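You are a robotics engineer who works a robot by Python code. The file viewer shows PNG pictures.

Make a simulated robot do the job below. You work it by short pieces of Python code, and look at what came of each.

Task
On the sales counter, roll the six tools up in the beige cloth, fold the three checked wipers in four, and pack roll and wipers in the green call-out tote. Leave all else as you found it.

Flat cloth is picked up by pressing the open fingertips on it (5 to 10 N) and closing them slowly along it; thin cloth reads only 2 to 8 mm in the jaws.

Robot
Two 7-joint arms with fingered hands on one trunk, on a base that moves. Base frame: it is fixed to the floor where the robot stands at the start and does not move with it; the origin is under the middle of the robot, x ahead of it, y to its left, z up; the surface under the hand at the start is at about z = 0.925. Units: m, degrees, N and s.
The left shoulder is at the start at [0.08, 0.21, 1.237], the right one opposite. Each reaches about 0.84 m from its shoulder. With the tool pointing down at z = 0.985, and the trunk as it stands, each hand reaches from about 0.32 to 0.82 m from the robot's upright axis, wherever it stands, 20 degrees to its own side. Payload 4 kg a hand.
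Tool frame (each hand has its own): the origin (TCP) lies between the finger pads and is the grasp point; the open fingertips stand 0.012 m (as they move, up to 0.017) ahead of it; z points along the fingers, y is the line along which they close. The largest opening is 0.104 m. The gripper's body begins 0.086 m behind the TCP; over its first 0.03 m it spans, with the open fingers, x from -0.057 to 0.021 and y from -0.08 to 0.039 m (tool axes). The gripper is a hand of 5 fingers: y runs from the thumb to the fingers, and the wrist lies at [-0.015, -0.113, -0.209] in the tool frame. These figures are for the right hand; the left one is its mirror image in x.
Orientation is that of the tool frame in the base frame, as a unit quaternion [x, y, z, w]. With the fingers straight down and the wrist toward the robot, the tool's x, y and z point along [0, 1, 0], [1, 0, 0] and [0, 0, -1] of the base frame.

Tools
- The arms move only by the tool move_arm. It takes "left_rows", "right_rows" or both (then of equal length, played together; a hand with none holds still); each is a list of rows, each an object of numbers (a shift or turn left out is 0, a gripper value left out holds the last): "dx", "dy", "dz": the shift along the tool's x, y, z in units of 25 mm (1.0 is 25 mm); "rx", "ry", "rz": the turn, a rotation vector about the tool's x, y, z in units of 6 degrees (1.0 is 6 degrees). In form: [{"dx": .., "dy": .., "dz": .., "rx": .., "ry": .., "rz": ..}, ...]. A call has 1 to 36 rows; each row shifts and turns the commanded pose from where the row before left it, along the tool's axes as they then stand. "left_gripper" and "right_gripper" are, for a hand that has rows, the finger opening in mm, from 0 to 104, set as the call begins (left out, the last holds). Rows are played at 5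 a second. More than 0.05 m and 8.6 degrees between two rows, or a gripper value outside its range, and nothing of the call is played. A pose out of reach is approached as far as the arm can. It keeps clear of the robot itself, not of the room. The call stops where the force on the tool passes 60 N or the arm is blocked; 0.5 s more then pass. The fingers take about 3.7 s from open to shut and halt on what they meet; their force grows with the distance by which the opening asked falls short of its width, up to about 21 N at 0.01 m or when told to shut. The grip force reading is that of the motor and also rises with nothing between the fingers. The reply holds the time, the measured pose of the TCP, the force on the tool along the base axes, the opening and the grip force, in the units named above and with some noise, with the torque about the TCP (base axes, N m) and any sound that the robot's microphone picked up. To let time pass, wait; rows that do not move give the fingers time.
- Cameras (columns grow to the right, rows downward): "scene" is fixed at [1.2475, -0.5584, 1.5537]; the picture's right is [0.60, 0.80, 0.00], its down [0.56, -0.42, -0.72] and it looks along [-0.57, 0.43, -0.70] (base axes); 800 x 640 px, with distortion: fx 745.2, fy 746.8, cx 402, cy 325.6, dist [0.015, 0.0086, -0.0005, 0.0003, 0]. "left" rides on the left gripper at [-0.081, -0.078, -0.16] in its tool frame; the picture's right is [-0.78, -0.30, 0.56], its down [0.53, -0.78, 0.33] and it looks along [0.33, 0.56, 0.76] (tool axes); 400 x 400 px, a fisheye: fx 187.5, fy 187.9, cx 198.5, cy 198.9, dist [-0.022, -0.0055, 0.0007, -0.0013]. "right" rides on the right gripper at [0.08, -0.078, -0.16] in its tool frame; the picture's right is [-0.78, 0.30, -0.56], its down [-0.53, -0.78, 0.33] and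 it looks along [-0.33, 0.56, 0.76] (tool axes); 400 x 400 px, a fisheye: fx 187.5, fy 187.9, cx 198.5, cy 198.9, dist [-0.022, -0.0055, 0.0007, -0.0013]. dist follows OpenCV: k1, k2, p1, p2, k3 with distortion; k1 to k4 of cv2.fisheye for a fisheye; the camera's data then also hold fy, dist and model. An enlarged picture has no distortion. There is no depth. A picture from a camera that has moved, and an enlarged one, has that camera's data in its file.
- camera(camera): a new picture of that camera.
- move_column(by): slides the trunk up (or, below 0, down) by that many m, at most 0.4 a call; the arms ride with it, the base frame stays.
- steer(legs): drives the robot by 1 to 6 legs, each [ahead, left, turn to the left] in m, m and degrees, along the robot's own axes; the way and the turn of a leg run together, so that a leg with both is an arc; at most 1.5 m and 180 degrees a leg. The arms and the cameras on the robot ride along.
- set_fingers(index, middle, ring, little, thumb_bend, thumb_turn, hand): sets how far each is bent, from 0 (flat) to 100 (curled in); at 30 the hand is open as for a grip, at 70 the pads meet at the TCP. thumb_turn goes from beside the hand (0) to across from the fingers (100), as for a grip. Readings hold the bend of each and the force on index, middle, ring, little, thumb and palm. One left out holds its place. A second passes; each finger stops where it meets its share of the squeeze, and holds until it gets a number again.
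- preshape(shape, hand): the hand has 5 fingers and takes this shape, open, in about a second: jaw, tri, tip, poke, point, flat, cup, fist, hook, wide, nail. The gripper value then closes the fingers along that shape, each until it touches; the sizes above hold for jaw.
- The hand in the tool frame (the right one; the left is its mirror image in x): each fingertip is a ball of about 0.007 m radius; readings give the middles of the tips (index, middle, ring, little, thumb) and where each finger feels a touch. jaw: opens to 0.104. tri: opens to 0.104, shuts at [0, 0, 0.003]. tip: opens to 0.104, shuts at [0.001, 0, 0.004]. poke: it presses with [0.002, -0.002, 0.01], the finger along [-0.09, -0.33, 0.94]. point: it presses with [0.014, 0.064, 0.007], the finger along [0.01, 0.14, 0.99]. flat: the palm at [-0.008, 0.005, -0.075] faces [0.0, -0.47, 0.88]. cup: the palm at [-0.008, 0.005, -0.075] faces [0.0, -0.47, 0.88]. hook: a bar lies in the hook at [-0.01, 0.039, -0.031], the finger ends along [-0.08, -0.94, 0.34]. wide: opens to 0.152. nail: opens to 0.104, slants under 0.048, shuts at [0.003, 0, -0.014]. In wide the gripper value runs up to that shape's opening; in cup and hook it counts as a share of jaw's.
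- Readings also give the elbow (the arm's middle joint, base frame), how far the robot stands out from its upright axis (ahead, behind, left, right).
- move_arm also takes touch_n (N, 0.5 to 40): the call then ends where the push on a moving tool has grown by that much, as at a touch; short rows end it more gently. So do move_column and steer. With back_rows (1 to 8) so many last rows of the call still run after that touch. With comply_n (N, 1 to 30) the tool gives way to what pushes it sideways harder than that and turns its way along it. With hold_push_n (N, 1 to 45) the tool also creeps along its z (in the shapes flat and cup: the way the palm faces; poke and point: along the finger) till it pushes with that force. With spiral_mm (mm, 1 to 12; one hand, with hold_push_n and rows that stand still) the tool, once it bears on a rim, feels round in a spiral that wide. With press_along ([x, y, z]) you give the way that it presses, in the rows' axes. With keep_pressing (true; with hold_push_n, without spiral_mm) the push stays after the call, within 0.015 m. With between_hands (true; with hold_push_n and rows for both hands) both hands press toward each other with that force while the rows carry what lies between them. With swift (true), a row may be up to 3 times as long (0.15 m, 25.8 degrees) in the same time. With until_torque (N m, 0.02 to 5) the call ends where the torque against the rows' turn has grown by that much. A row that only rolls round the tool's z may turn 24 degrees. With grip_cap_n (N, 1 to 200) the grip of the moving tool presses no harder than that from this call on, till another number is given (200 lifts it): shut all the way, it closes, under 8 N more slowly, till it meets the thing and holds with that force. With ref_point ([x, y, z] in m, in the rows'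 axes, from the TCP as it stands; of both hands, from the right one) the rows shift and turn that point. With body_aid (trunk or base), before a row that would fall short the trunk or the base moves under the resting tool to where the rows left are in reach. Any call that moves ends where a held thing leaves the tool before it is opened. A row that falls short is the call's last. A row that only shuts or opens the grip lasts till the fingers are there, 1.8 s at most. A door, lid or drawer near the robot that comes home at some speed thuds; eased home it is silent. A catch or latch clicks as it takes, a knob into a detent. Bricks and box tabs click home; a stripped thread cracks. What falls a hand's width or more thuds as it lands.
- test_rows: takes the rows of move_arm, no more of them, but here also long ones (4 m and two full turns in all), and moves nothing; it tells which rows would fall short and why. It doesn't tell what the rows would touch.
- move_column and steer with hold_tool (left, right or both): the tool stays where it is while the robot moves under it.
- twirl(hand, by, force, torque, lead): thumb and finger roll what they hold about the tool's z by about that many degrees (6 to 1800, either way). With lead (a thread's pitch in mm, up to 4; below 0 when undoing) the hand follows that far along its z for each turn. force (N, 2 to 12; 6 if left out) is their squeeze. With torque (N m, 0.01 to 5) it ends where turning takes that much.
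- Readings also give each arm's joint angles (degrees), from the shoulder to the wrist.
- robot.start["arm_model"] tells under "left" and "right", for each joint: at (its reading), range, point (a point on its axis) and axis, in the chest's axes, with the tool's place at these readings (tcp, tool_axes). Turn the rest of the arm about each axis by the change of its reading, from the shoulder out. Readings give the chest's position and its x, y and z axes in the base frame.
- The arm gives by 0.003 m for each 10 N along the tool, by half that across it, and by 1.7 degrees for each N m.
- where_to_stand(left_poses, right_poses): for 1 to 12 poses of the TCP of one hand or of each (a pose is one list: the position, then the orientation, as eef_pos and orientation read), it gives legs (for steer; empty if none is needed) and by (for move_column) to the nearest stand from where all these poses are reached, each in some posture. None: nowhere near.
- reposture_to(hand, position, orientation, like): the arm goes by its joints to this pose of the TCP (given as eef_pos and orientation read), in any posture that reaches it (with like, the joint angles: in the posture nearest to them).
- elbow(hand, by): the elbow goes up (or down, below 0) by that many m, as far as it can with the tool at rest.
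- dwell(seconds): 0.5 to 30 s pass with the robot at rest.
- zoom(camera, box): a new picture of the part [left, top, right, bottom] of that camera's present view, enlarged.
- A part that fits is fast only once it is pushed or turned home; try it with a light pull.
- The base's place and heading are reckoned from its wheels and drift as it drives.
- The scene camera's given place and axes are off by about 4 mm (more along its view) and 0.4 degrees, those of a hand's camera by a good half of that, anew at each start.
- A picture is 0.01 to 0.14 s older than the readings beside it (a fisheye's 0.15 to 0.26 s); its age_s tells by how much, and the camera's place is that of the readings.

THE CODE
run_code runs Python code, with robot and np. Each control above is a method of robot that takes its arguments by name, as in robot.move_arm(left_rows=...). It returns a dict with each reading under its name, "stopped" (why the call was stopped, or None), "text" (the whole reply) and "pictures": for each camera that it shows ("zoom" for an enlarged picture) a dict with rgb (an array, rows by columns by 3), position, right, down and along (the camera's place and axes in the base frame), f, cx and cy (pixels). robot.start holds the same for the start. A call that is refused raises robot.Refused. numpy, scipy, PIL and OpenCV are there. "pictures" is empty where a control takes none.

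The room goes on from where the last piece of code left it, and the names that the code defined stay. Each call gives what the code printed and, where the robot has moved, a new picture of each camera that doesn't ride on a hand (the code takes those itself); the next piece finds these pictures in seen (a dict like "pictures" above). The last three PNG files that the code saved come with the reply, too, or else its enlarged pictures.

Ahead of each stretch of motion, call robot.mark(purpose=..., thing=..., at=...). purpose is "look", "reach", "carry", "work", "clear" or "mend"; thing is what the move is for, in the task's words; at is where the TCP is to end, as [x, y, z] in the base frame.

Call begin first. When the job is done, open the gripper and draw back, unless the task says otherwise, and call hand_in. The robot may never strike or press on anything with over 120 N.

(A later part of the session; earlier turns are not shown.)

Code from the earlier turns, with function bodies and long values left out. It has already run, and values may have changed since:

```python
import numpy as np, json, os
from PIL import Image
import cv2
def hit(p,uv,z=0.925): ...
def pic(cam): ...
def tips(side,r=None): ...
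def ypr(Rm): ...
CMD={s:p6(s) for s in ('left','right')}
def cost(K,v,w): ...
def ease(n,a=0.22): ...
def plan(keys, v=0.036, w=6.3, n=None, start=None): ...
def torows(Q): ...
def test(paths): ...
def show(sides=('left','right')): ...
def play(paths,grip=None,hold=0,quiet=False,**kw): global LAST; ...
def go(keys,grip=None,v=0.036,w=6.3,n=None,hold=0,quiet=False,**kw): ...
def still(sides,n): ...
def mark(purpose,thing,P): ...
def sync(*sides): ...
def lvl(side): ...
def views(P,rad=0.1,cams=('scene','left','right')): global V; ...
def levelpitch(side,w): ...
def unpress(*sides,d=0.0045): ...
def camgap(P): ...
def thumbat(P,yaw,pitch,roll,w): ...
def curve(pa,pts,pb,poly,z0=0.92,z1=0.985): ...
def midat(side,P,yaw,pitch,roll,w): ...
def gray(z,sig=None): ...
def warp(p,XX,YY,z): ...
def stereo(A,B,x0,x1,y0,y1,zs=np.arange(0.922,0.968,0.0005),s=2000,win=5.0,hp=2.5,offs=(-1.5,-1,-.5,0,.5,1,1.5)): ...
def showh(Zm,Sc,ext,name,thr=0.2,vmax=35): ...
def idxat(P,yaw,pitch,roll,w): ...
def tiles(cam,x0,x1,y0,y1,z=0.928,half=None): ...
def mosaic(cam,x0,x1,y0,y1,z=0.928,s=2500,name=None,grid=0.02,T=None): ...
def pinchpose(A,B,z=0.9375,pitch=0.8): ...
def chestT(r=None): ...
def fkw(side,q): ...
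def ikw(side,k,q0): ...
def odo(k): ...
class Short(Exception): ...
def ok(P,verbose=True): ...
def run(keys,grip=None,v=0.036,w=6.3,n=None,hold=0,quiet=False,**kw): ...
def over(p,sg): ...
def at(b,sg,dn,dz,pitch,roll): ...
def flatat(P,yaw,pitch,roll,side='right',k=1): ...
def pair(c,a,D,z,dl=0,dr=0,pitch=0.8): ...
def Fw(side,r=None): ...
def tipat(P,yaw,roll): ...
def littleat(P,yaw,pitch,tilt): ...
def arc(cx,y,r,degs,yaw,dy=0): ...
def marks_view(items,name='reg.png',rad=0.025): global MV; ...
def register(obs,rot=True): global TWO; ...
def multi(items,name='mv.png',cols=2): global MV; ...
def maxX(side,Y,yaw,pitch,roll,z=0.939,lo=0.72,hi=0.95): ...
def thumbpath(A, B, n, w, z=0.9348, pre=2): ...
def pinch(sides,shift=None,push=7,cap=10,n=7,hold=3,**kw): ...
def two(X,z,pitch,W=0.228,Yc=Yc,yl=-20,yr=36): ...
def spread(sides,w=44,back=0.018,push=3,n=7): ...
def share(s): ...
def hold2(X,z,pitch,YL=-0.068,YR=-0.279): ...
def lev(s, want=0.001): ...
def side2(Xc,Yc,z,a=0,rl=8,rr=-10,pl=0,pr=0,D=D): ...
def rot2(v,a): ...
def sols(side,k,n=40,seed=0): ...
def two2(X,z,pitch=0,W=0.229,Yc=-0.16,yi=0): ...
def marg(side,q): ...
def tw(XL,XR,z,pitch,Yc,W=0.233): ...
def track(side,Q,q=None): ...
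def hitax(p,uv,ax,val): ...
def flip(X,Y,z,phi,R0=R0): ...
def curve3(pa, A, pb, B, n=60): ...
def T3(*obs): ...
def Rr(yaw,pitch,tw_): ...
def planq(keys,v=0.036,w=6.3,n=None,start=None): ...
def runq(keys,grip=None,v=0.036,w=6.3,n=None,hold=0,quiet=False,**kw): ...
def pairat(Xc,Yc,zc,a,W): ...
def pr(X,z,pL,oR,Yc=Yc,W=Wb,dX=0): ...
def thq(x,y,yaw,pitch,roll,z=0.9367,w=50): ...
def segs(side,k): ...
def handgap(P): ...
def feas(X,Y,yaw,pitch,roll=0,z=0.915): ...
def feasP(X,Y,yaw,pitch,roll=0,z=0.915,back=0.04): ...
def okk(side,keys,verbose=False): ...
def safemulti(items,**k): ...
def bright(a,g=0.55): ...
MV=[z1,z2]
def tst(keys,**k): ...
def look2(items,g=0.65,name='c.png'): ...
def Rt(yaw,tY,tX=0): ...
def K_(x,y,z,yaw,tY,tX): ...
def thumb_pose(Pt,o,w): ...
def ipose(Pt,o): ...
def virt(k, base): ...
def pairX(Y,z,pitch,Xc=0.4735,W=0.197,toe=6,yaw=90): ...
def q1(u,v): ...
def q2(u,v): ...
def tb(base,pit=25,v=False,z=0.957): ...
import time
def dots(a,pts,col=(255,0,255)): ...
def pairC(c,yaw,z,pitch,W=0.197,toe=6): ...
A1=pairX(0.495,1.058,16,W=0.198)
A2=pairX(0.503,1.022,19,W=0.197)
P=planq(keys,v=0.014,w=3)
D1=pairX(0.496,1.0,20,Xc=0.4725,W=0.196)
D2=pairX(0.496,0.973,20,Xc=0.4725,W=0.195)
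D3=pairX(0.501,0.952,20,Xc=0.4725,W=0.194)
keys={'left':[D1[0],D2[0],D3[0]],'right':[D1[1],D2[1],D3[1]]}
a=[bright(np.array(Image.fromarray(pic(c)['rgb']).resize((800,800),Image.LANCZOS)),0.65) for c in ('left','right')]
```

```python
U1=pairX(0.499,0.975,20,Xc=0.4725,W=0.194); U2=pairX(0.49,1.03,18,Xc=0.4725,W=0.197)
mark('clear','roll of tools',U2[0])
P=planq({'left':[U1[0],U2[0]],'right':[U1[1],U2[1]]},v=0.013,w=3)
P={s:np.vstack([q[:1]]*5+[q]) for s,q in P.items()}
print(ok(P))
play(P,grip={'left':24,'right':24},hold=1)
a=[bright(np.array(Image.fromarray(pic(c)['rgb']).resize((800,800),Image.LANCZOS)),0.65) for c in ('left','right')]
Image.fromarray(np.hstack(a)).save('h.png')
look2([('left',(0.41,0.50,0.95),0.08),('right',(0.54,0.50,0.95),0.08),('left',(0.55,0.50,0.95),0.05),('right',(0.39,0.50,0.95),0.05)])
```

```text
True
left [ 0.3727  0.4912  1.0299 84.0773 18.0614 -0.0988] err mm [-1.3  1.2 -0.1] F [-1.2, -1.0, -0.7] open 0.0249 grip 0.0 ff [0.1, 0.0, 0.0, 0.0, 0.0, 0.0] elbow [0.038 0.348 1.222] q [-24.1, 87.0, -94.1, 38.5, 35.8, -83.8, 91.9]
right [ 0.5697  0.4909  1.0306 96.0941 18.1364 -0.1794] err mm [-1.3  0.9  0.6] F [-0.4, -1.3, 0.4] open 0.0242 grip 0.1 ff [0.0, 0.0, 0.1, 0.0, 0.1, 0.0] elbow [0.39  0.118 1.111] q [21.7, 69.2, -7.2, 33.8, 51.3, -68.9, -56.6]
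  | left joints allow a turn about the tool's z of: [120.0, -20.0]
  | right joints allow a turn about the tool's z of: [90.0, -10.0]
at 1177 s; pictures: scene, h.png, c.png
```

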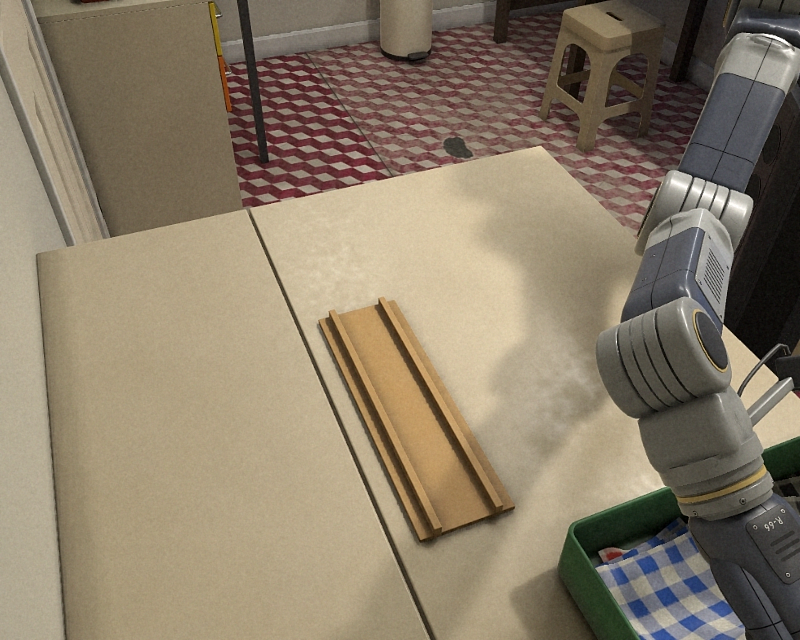

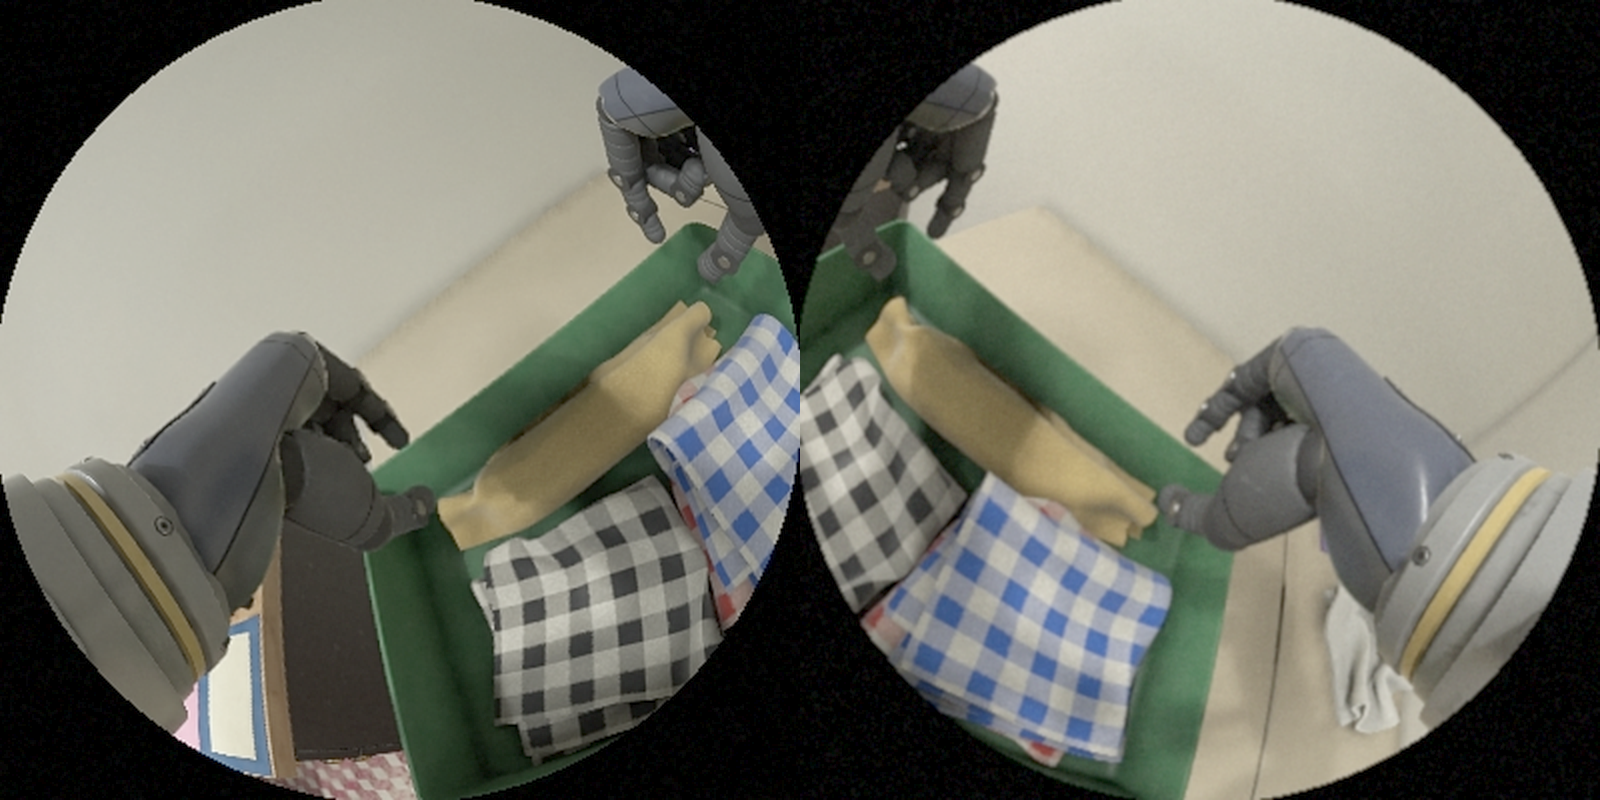

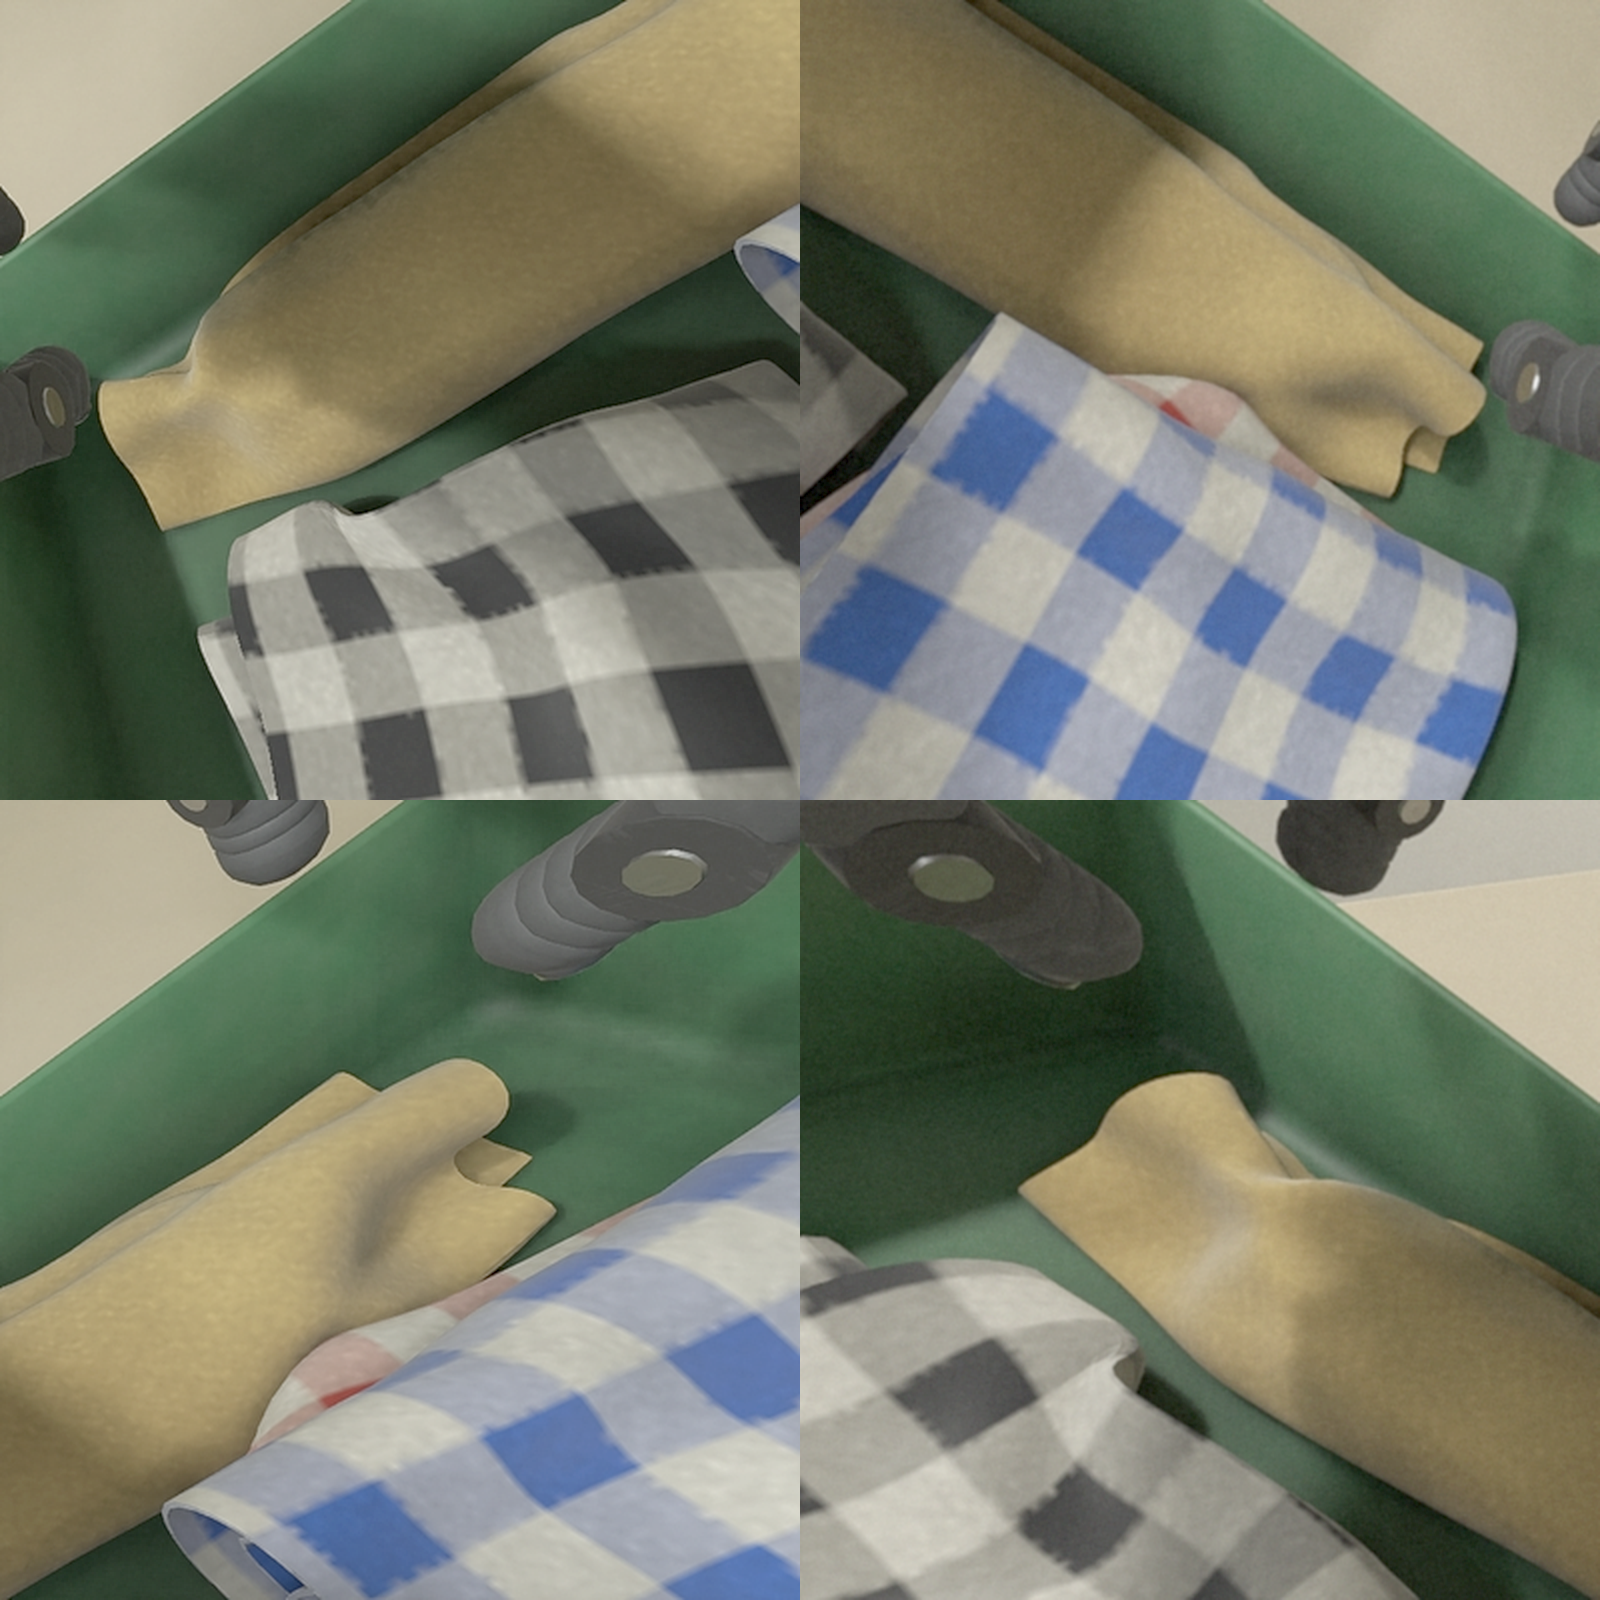

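```python
keys={'left':[(0.36,0.45,1.09,81,13,0),(0.32,0.36,1.15,74,4,0)],'right':[(0.565,0.445,1.09,91,13,0),(0.55,0.32,1.15,78,4,0)]}
P=planq(keys,v=0.03,w=5); print(camgap(P),ok(P))
mark('clear','green call-out tote',keys['left'][-1])
runq(keys,grip={'left':80,'right':80},v=0.03,w=5,hold=2)
a=[bright(np.array(Image.fromarray(pic(c)['rgb']).resize((800,800),Image.LANCZOS)),0.65) for c in ('left','right')]
Image.fromarray(np.hstack(a)).save('h.png')
look2([('left',(0.47,0.43,0.95),0.15),('right',(0.47,0.43,0.95),0.15),('left',(0.47,0.50,0.95),0.10),('scene',(0.56,0.38,0.96),0.12)])
```

```text
[0.063 0.063 0.063 0.064 0.066 0.068 0.071 0.074 0.078 0.08 ] True
left [ 0.3185  0.3609  1.1501 73.987   3.9522  0.0123] err mm [-1.5  0.9  0.1] F [0.8, -0.5, 0.8] open 0.0796 grip 0.1 ff [0.0, 0.0, 0.0, 0.0, 0.0, 0.1] elbow [0.006 0.375 1.285] q [-15.9, 100.1, -79.7, 67.0, 53.1, -104.9, 86.9]
right [ 0.549   0.3201  1.1498 78.1877  4.0289  0.2205] err mm [-1.   0.1 -0.2] F [1.2, 0.1, 1.2] open 0.0803 grip 0.1 ff [0.0, 0.0, 0.1, 0.0, 0.0, 0.0] elbow [0.422 0.063 1.105] q [34.9, 67.8, -12.6, 76.3, 40.4, -104.5, -19.7]
  | left joints allow a turn about the tool's z of: [150.0, -40.0]
  | right joints allow a turn about the tool's z of: [120.0, -70.0]
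at 1179 s; pictures: scene, h.png, c.png
```

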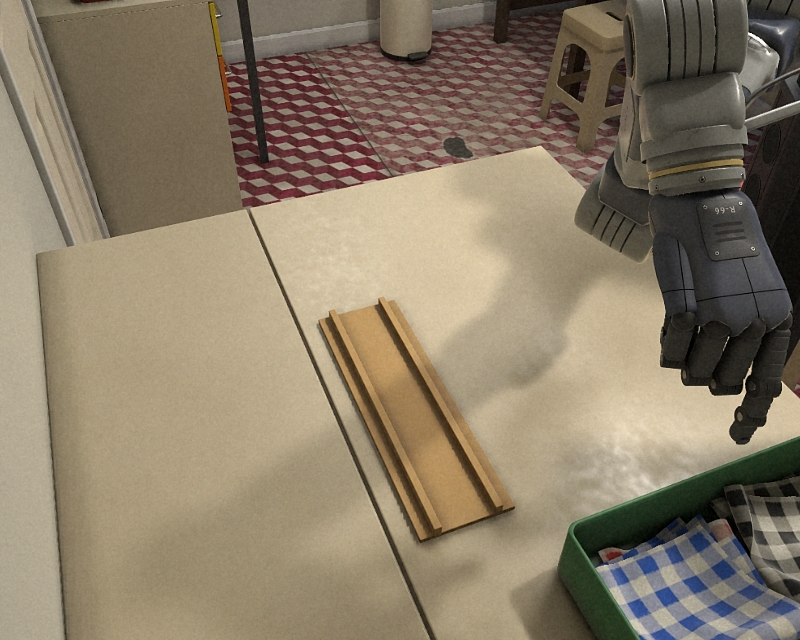

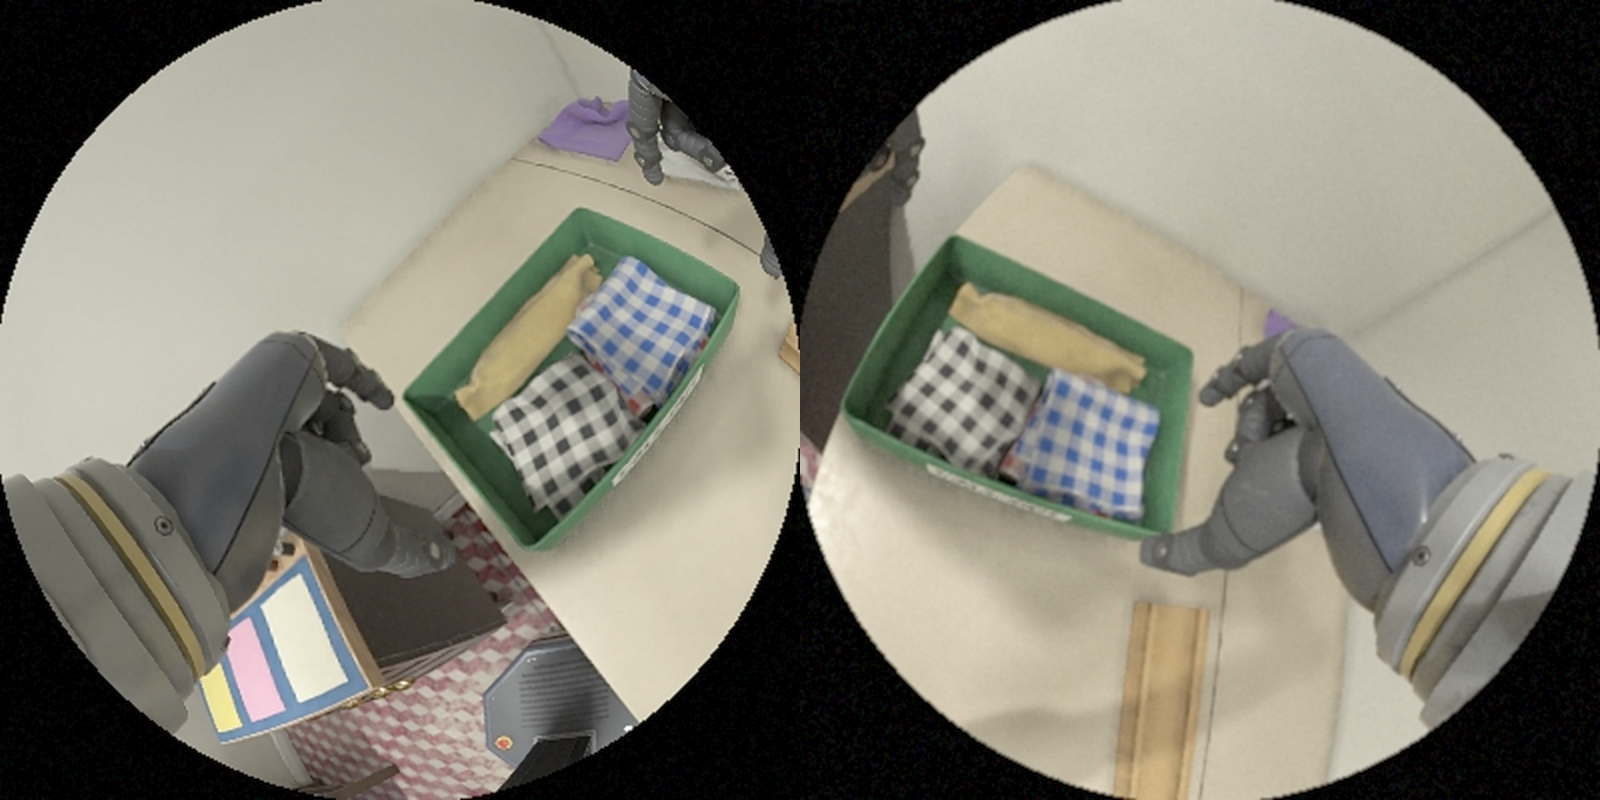

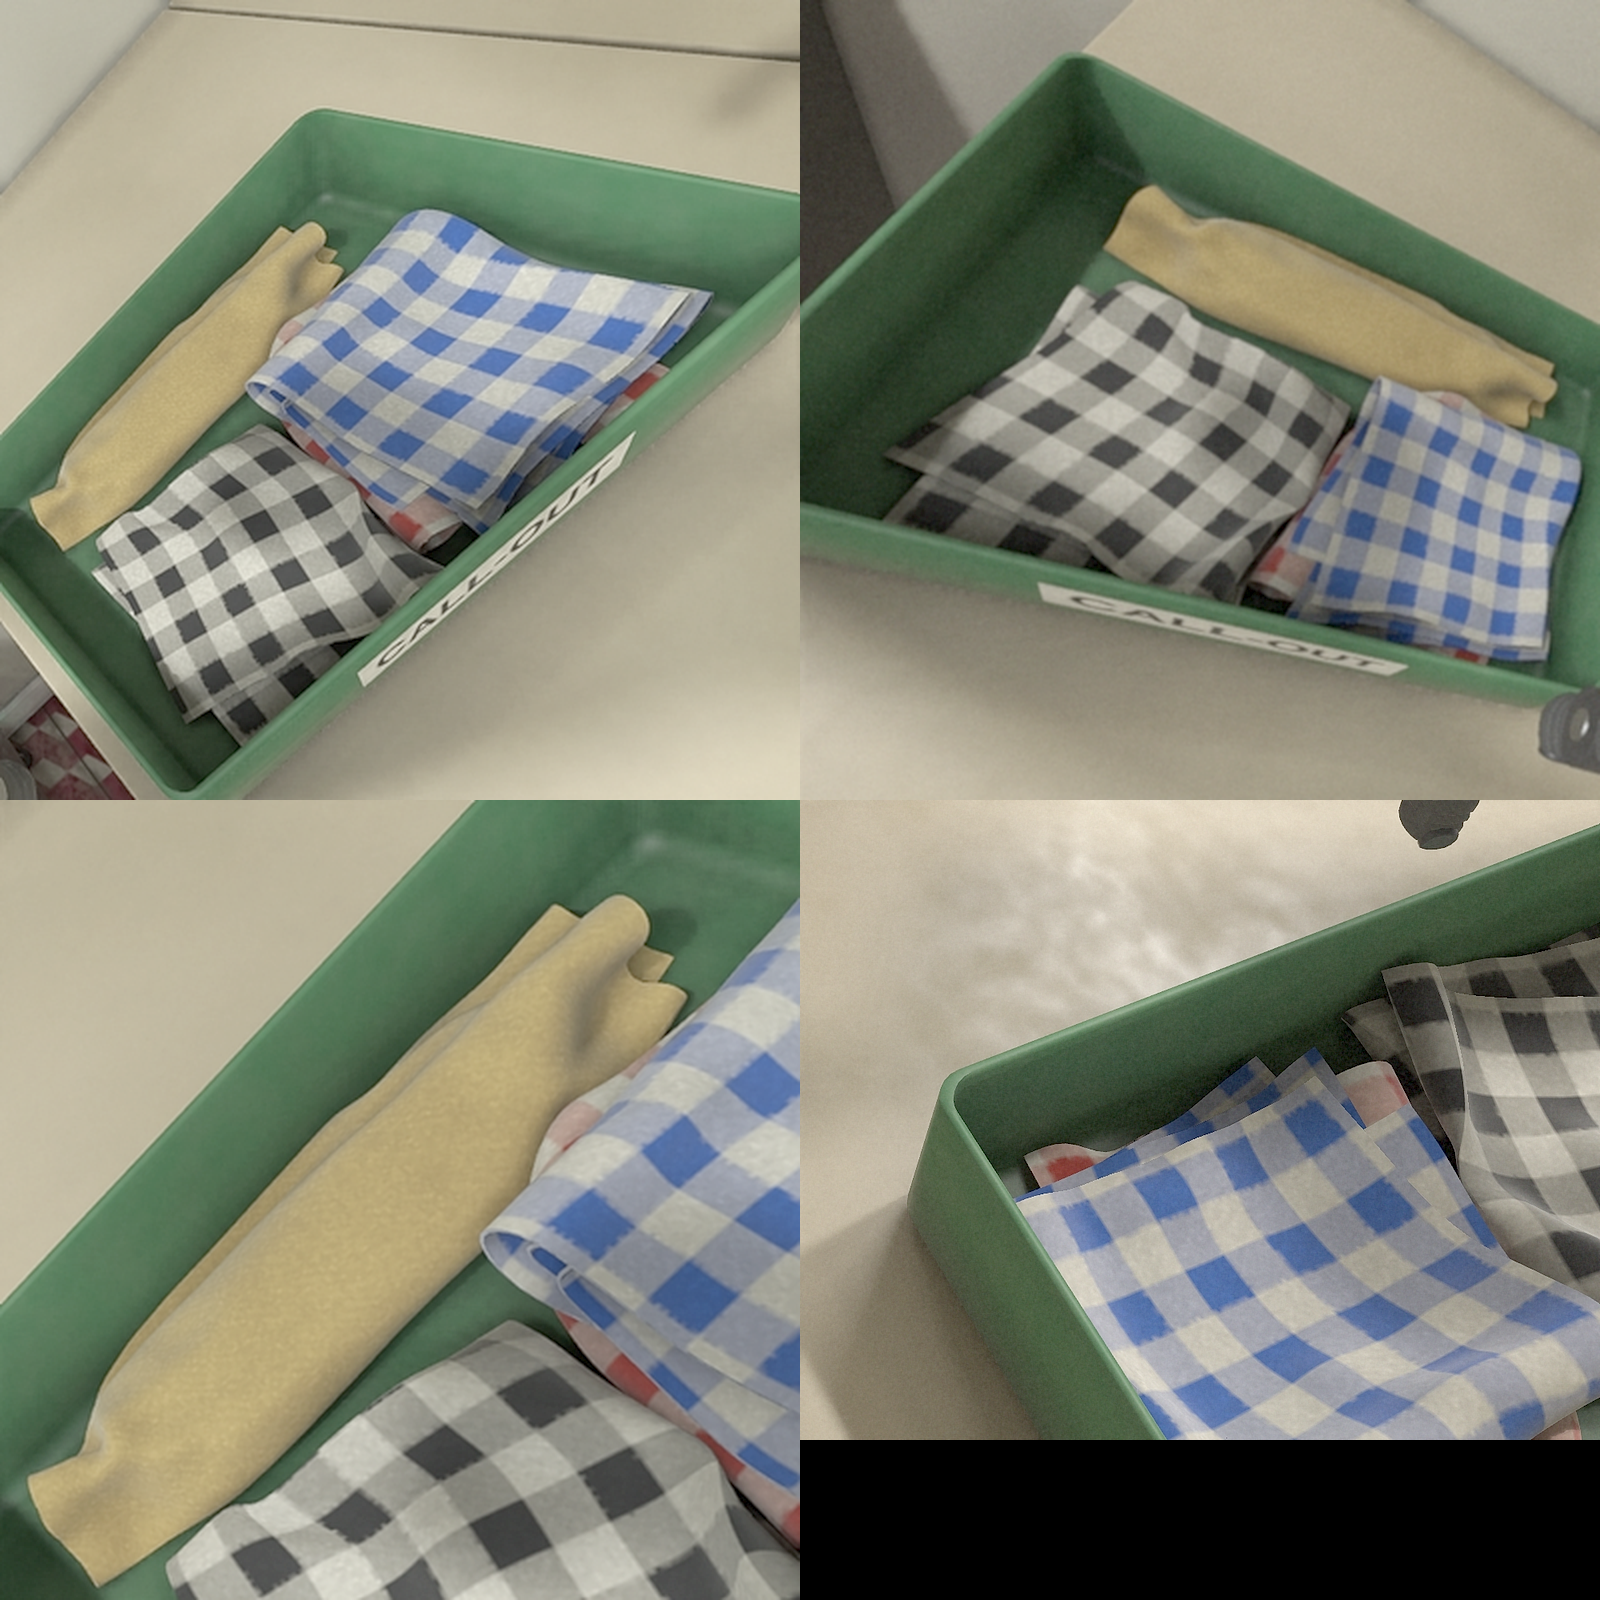

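```python
p0=pic('left')['rgb'].astype(int); time.sleep(3.0); p1=pic('left')['rgb'].astype(int)
d=cv2.GaussianBlur((p1-p0).astype(np.float32),(0,0),2); print('max change',np.abs(d).max())
s0=robot.start['pictures']['scene']['rgb']; s1=pic('scene')['rgb']
Image.fromarray(np.hstack([s0,s1])).save('cmp.png')
print('roll ends',T3((315,223),(1553,378)),T3((32,497),(1150,186)))
print('blue top corner',T3((248,382),(1378,376)))
look2([('left',(0.87,0.62,0.93),0.18),('right',(0.70,0.1,0.93),0.2)])
```

```text
max change 23.73358
roll ends (array([0.5837, 0.4967, 0.9745]), array([2., 2.])) (array([0.3578, 0.5089, 0.9661]), array([1.1, 1.1]))
blue top corner (array([0.4877, 0.4541, 0.9699]), array([0.3, 0.3]))
at 1179 s; pictures: cmp.png, c.png
```

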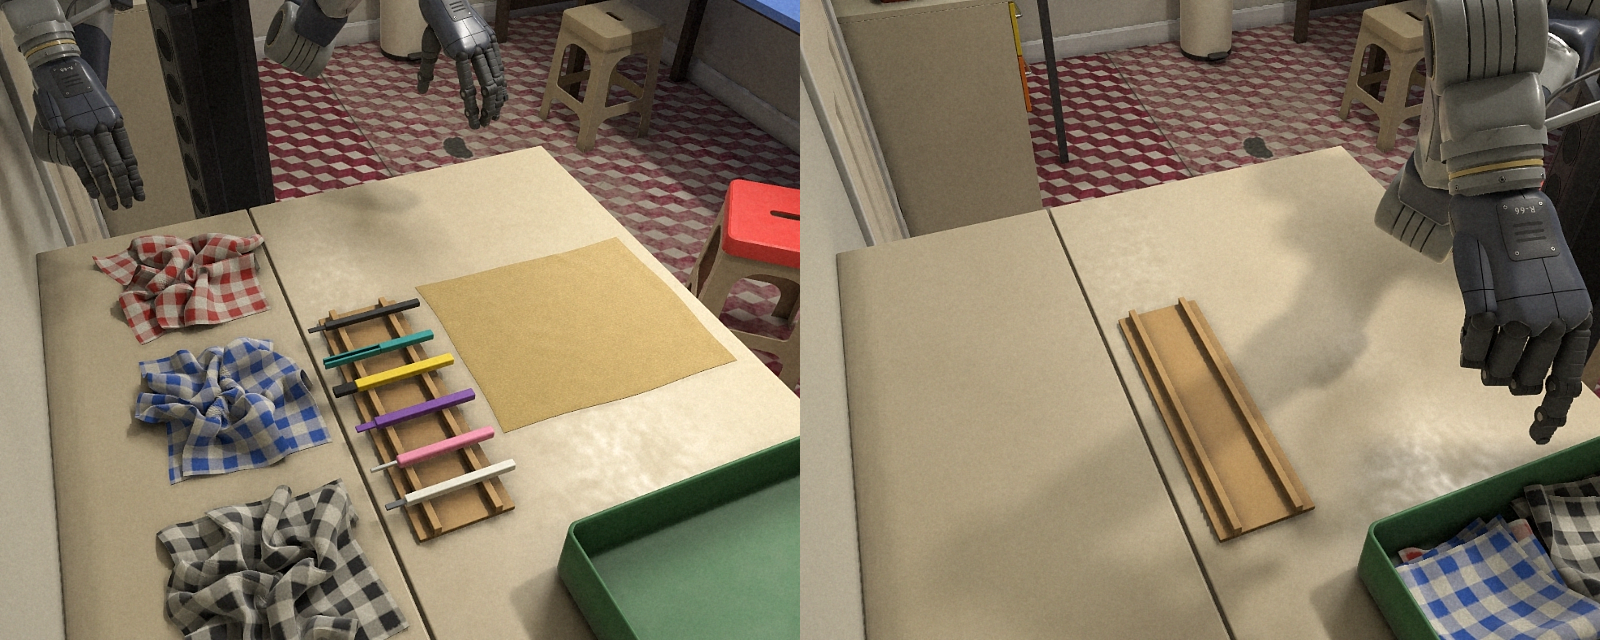

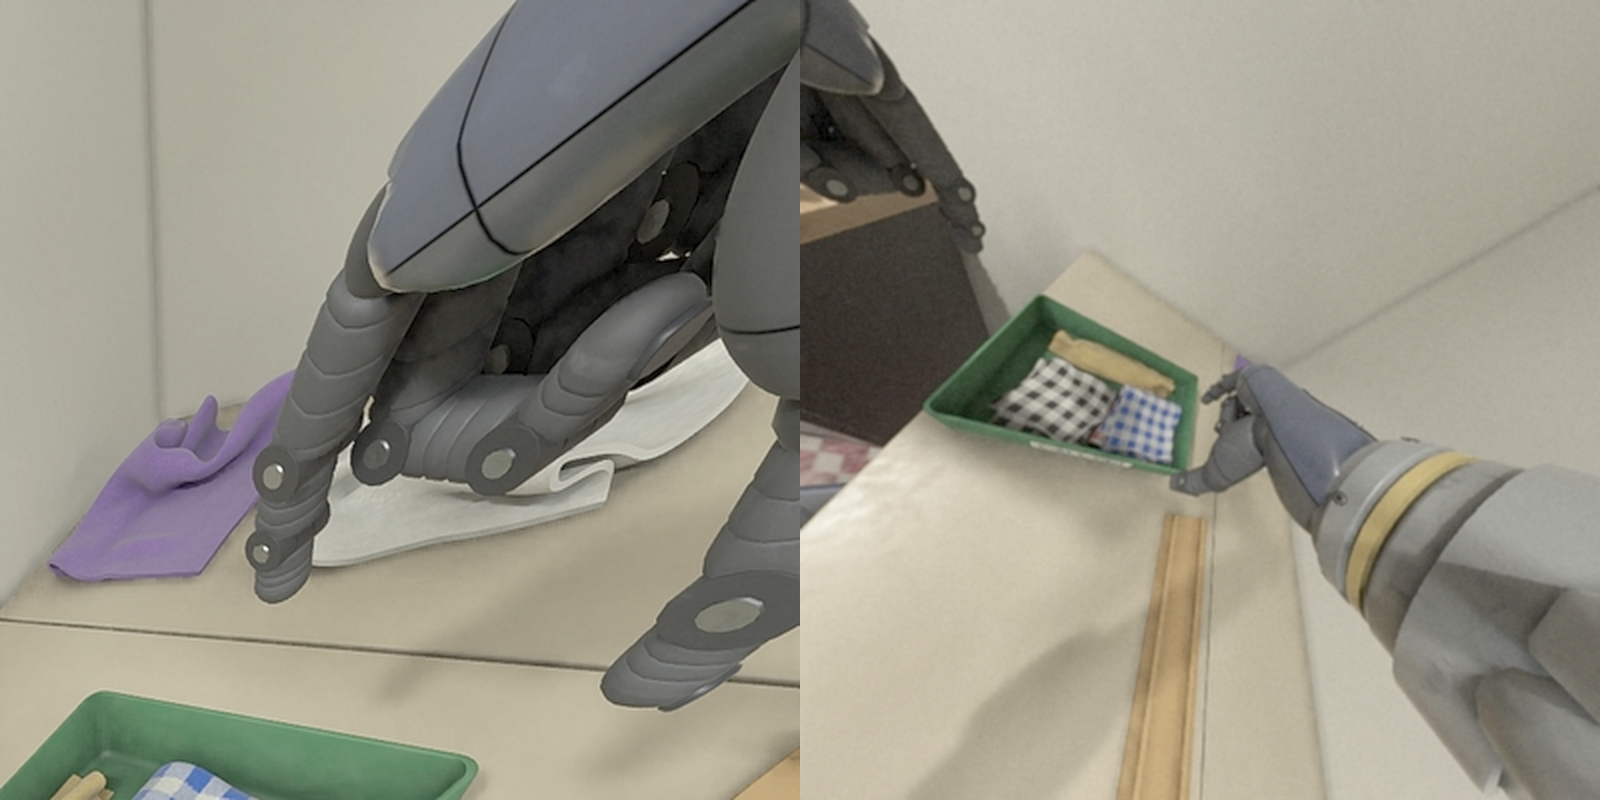

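Request:
hand_in()

```text
Handed in.
```

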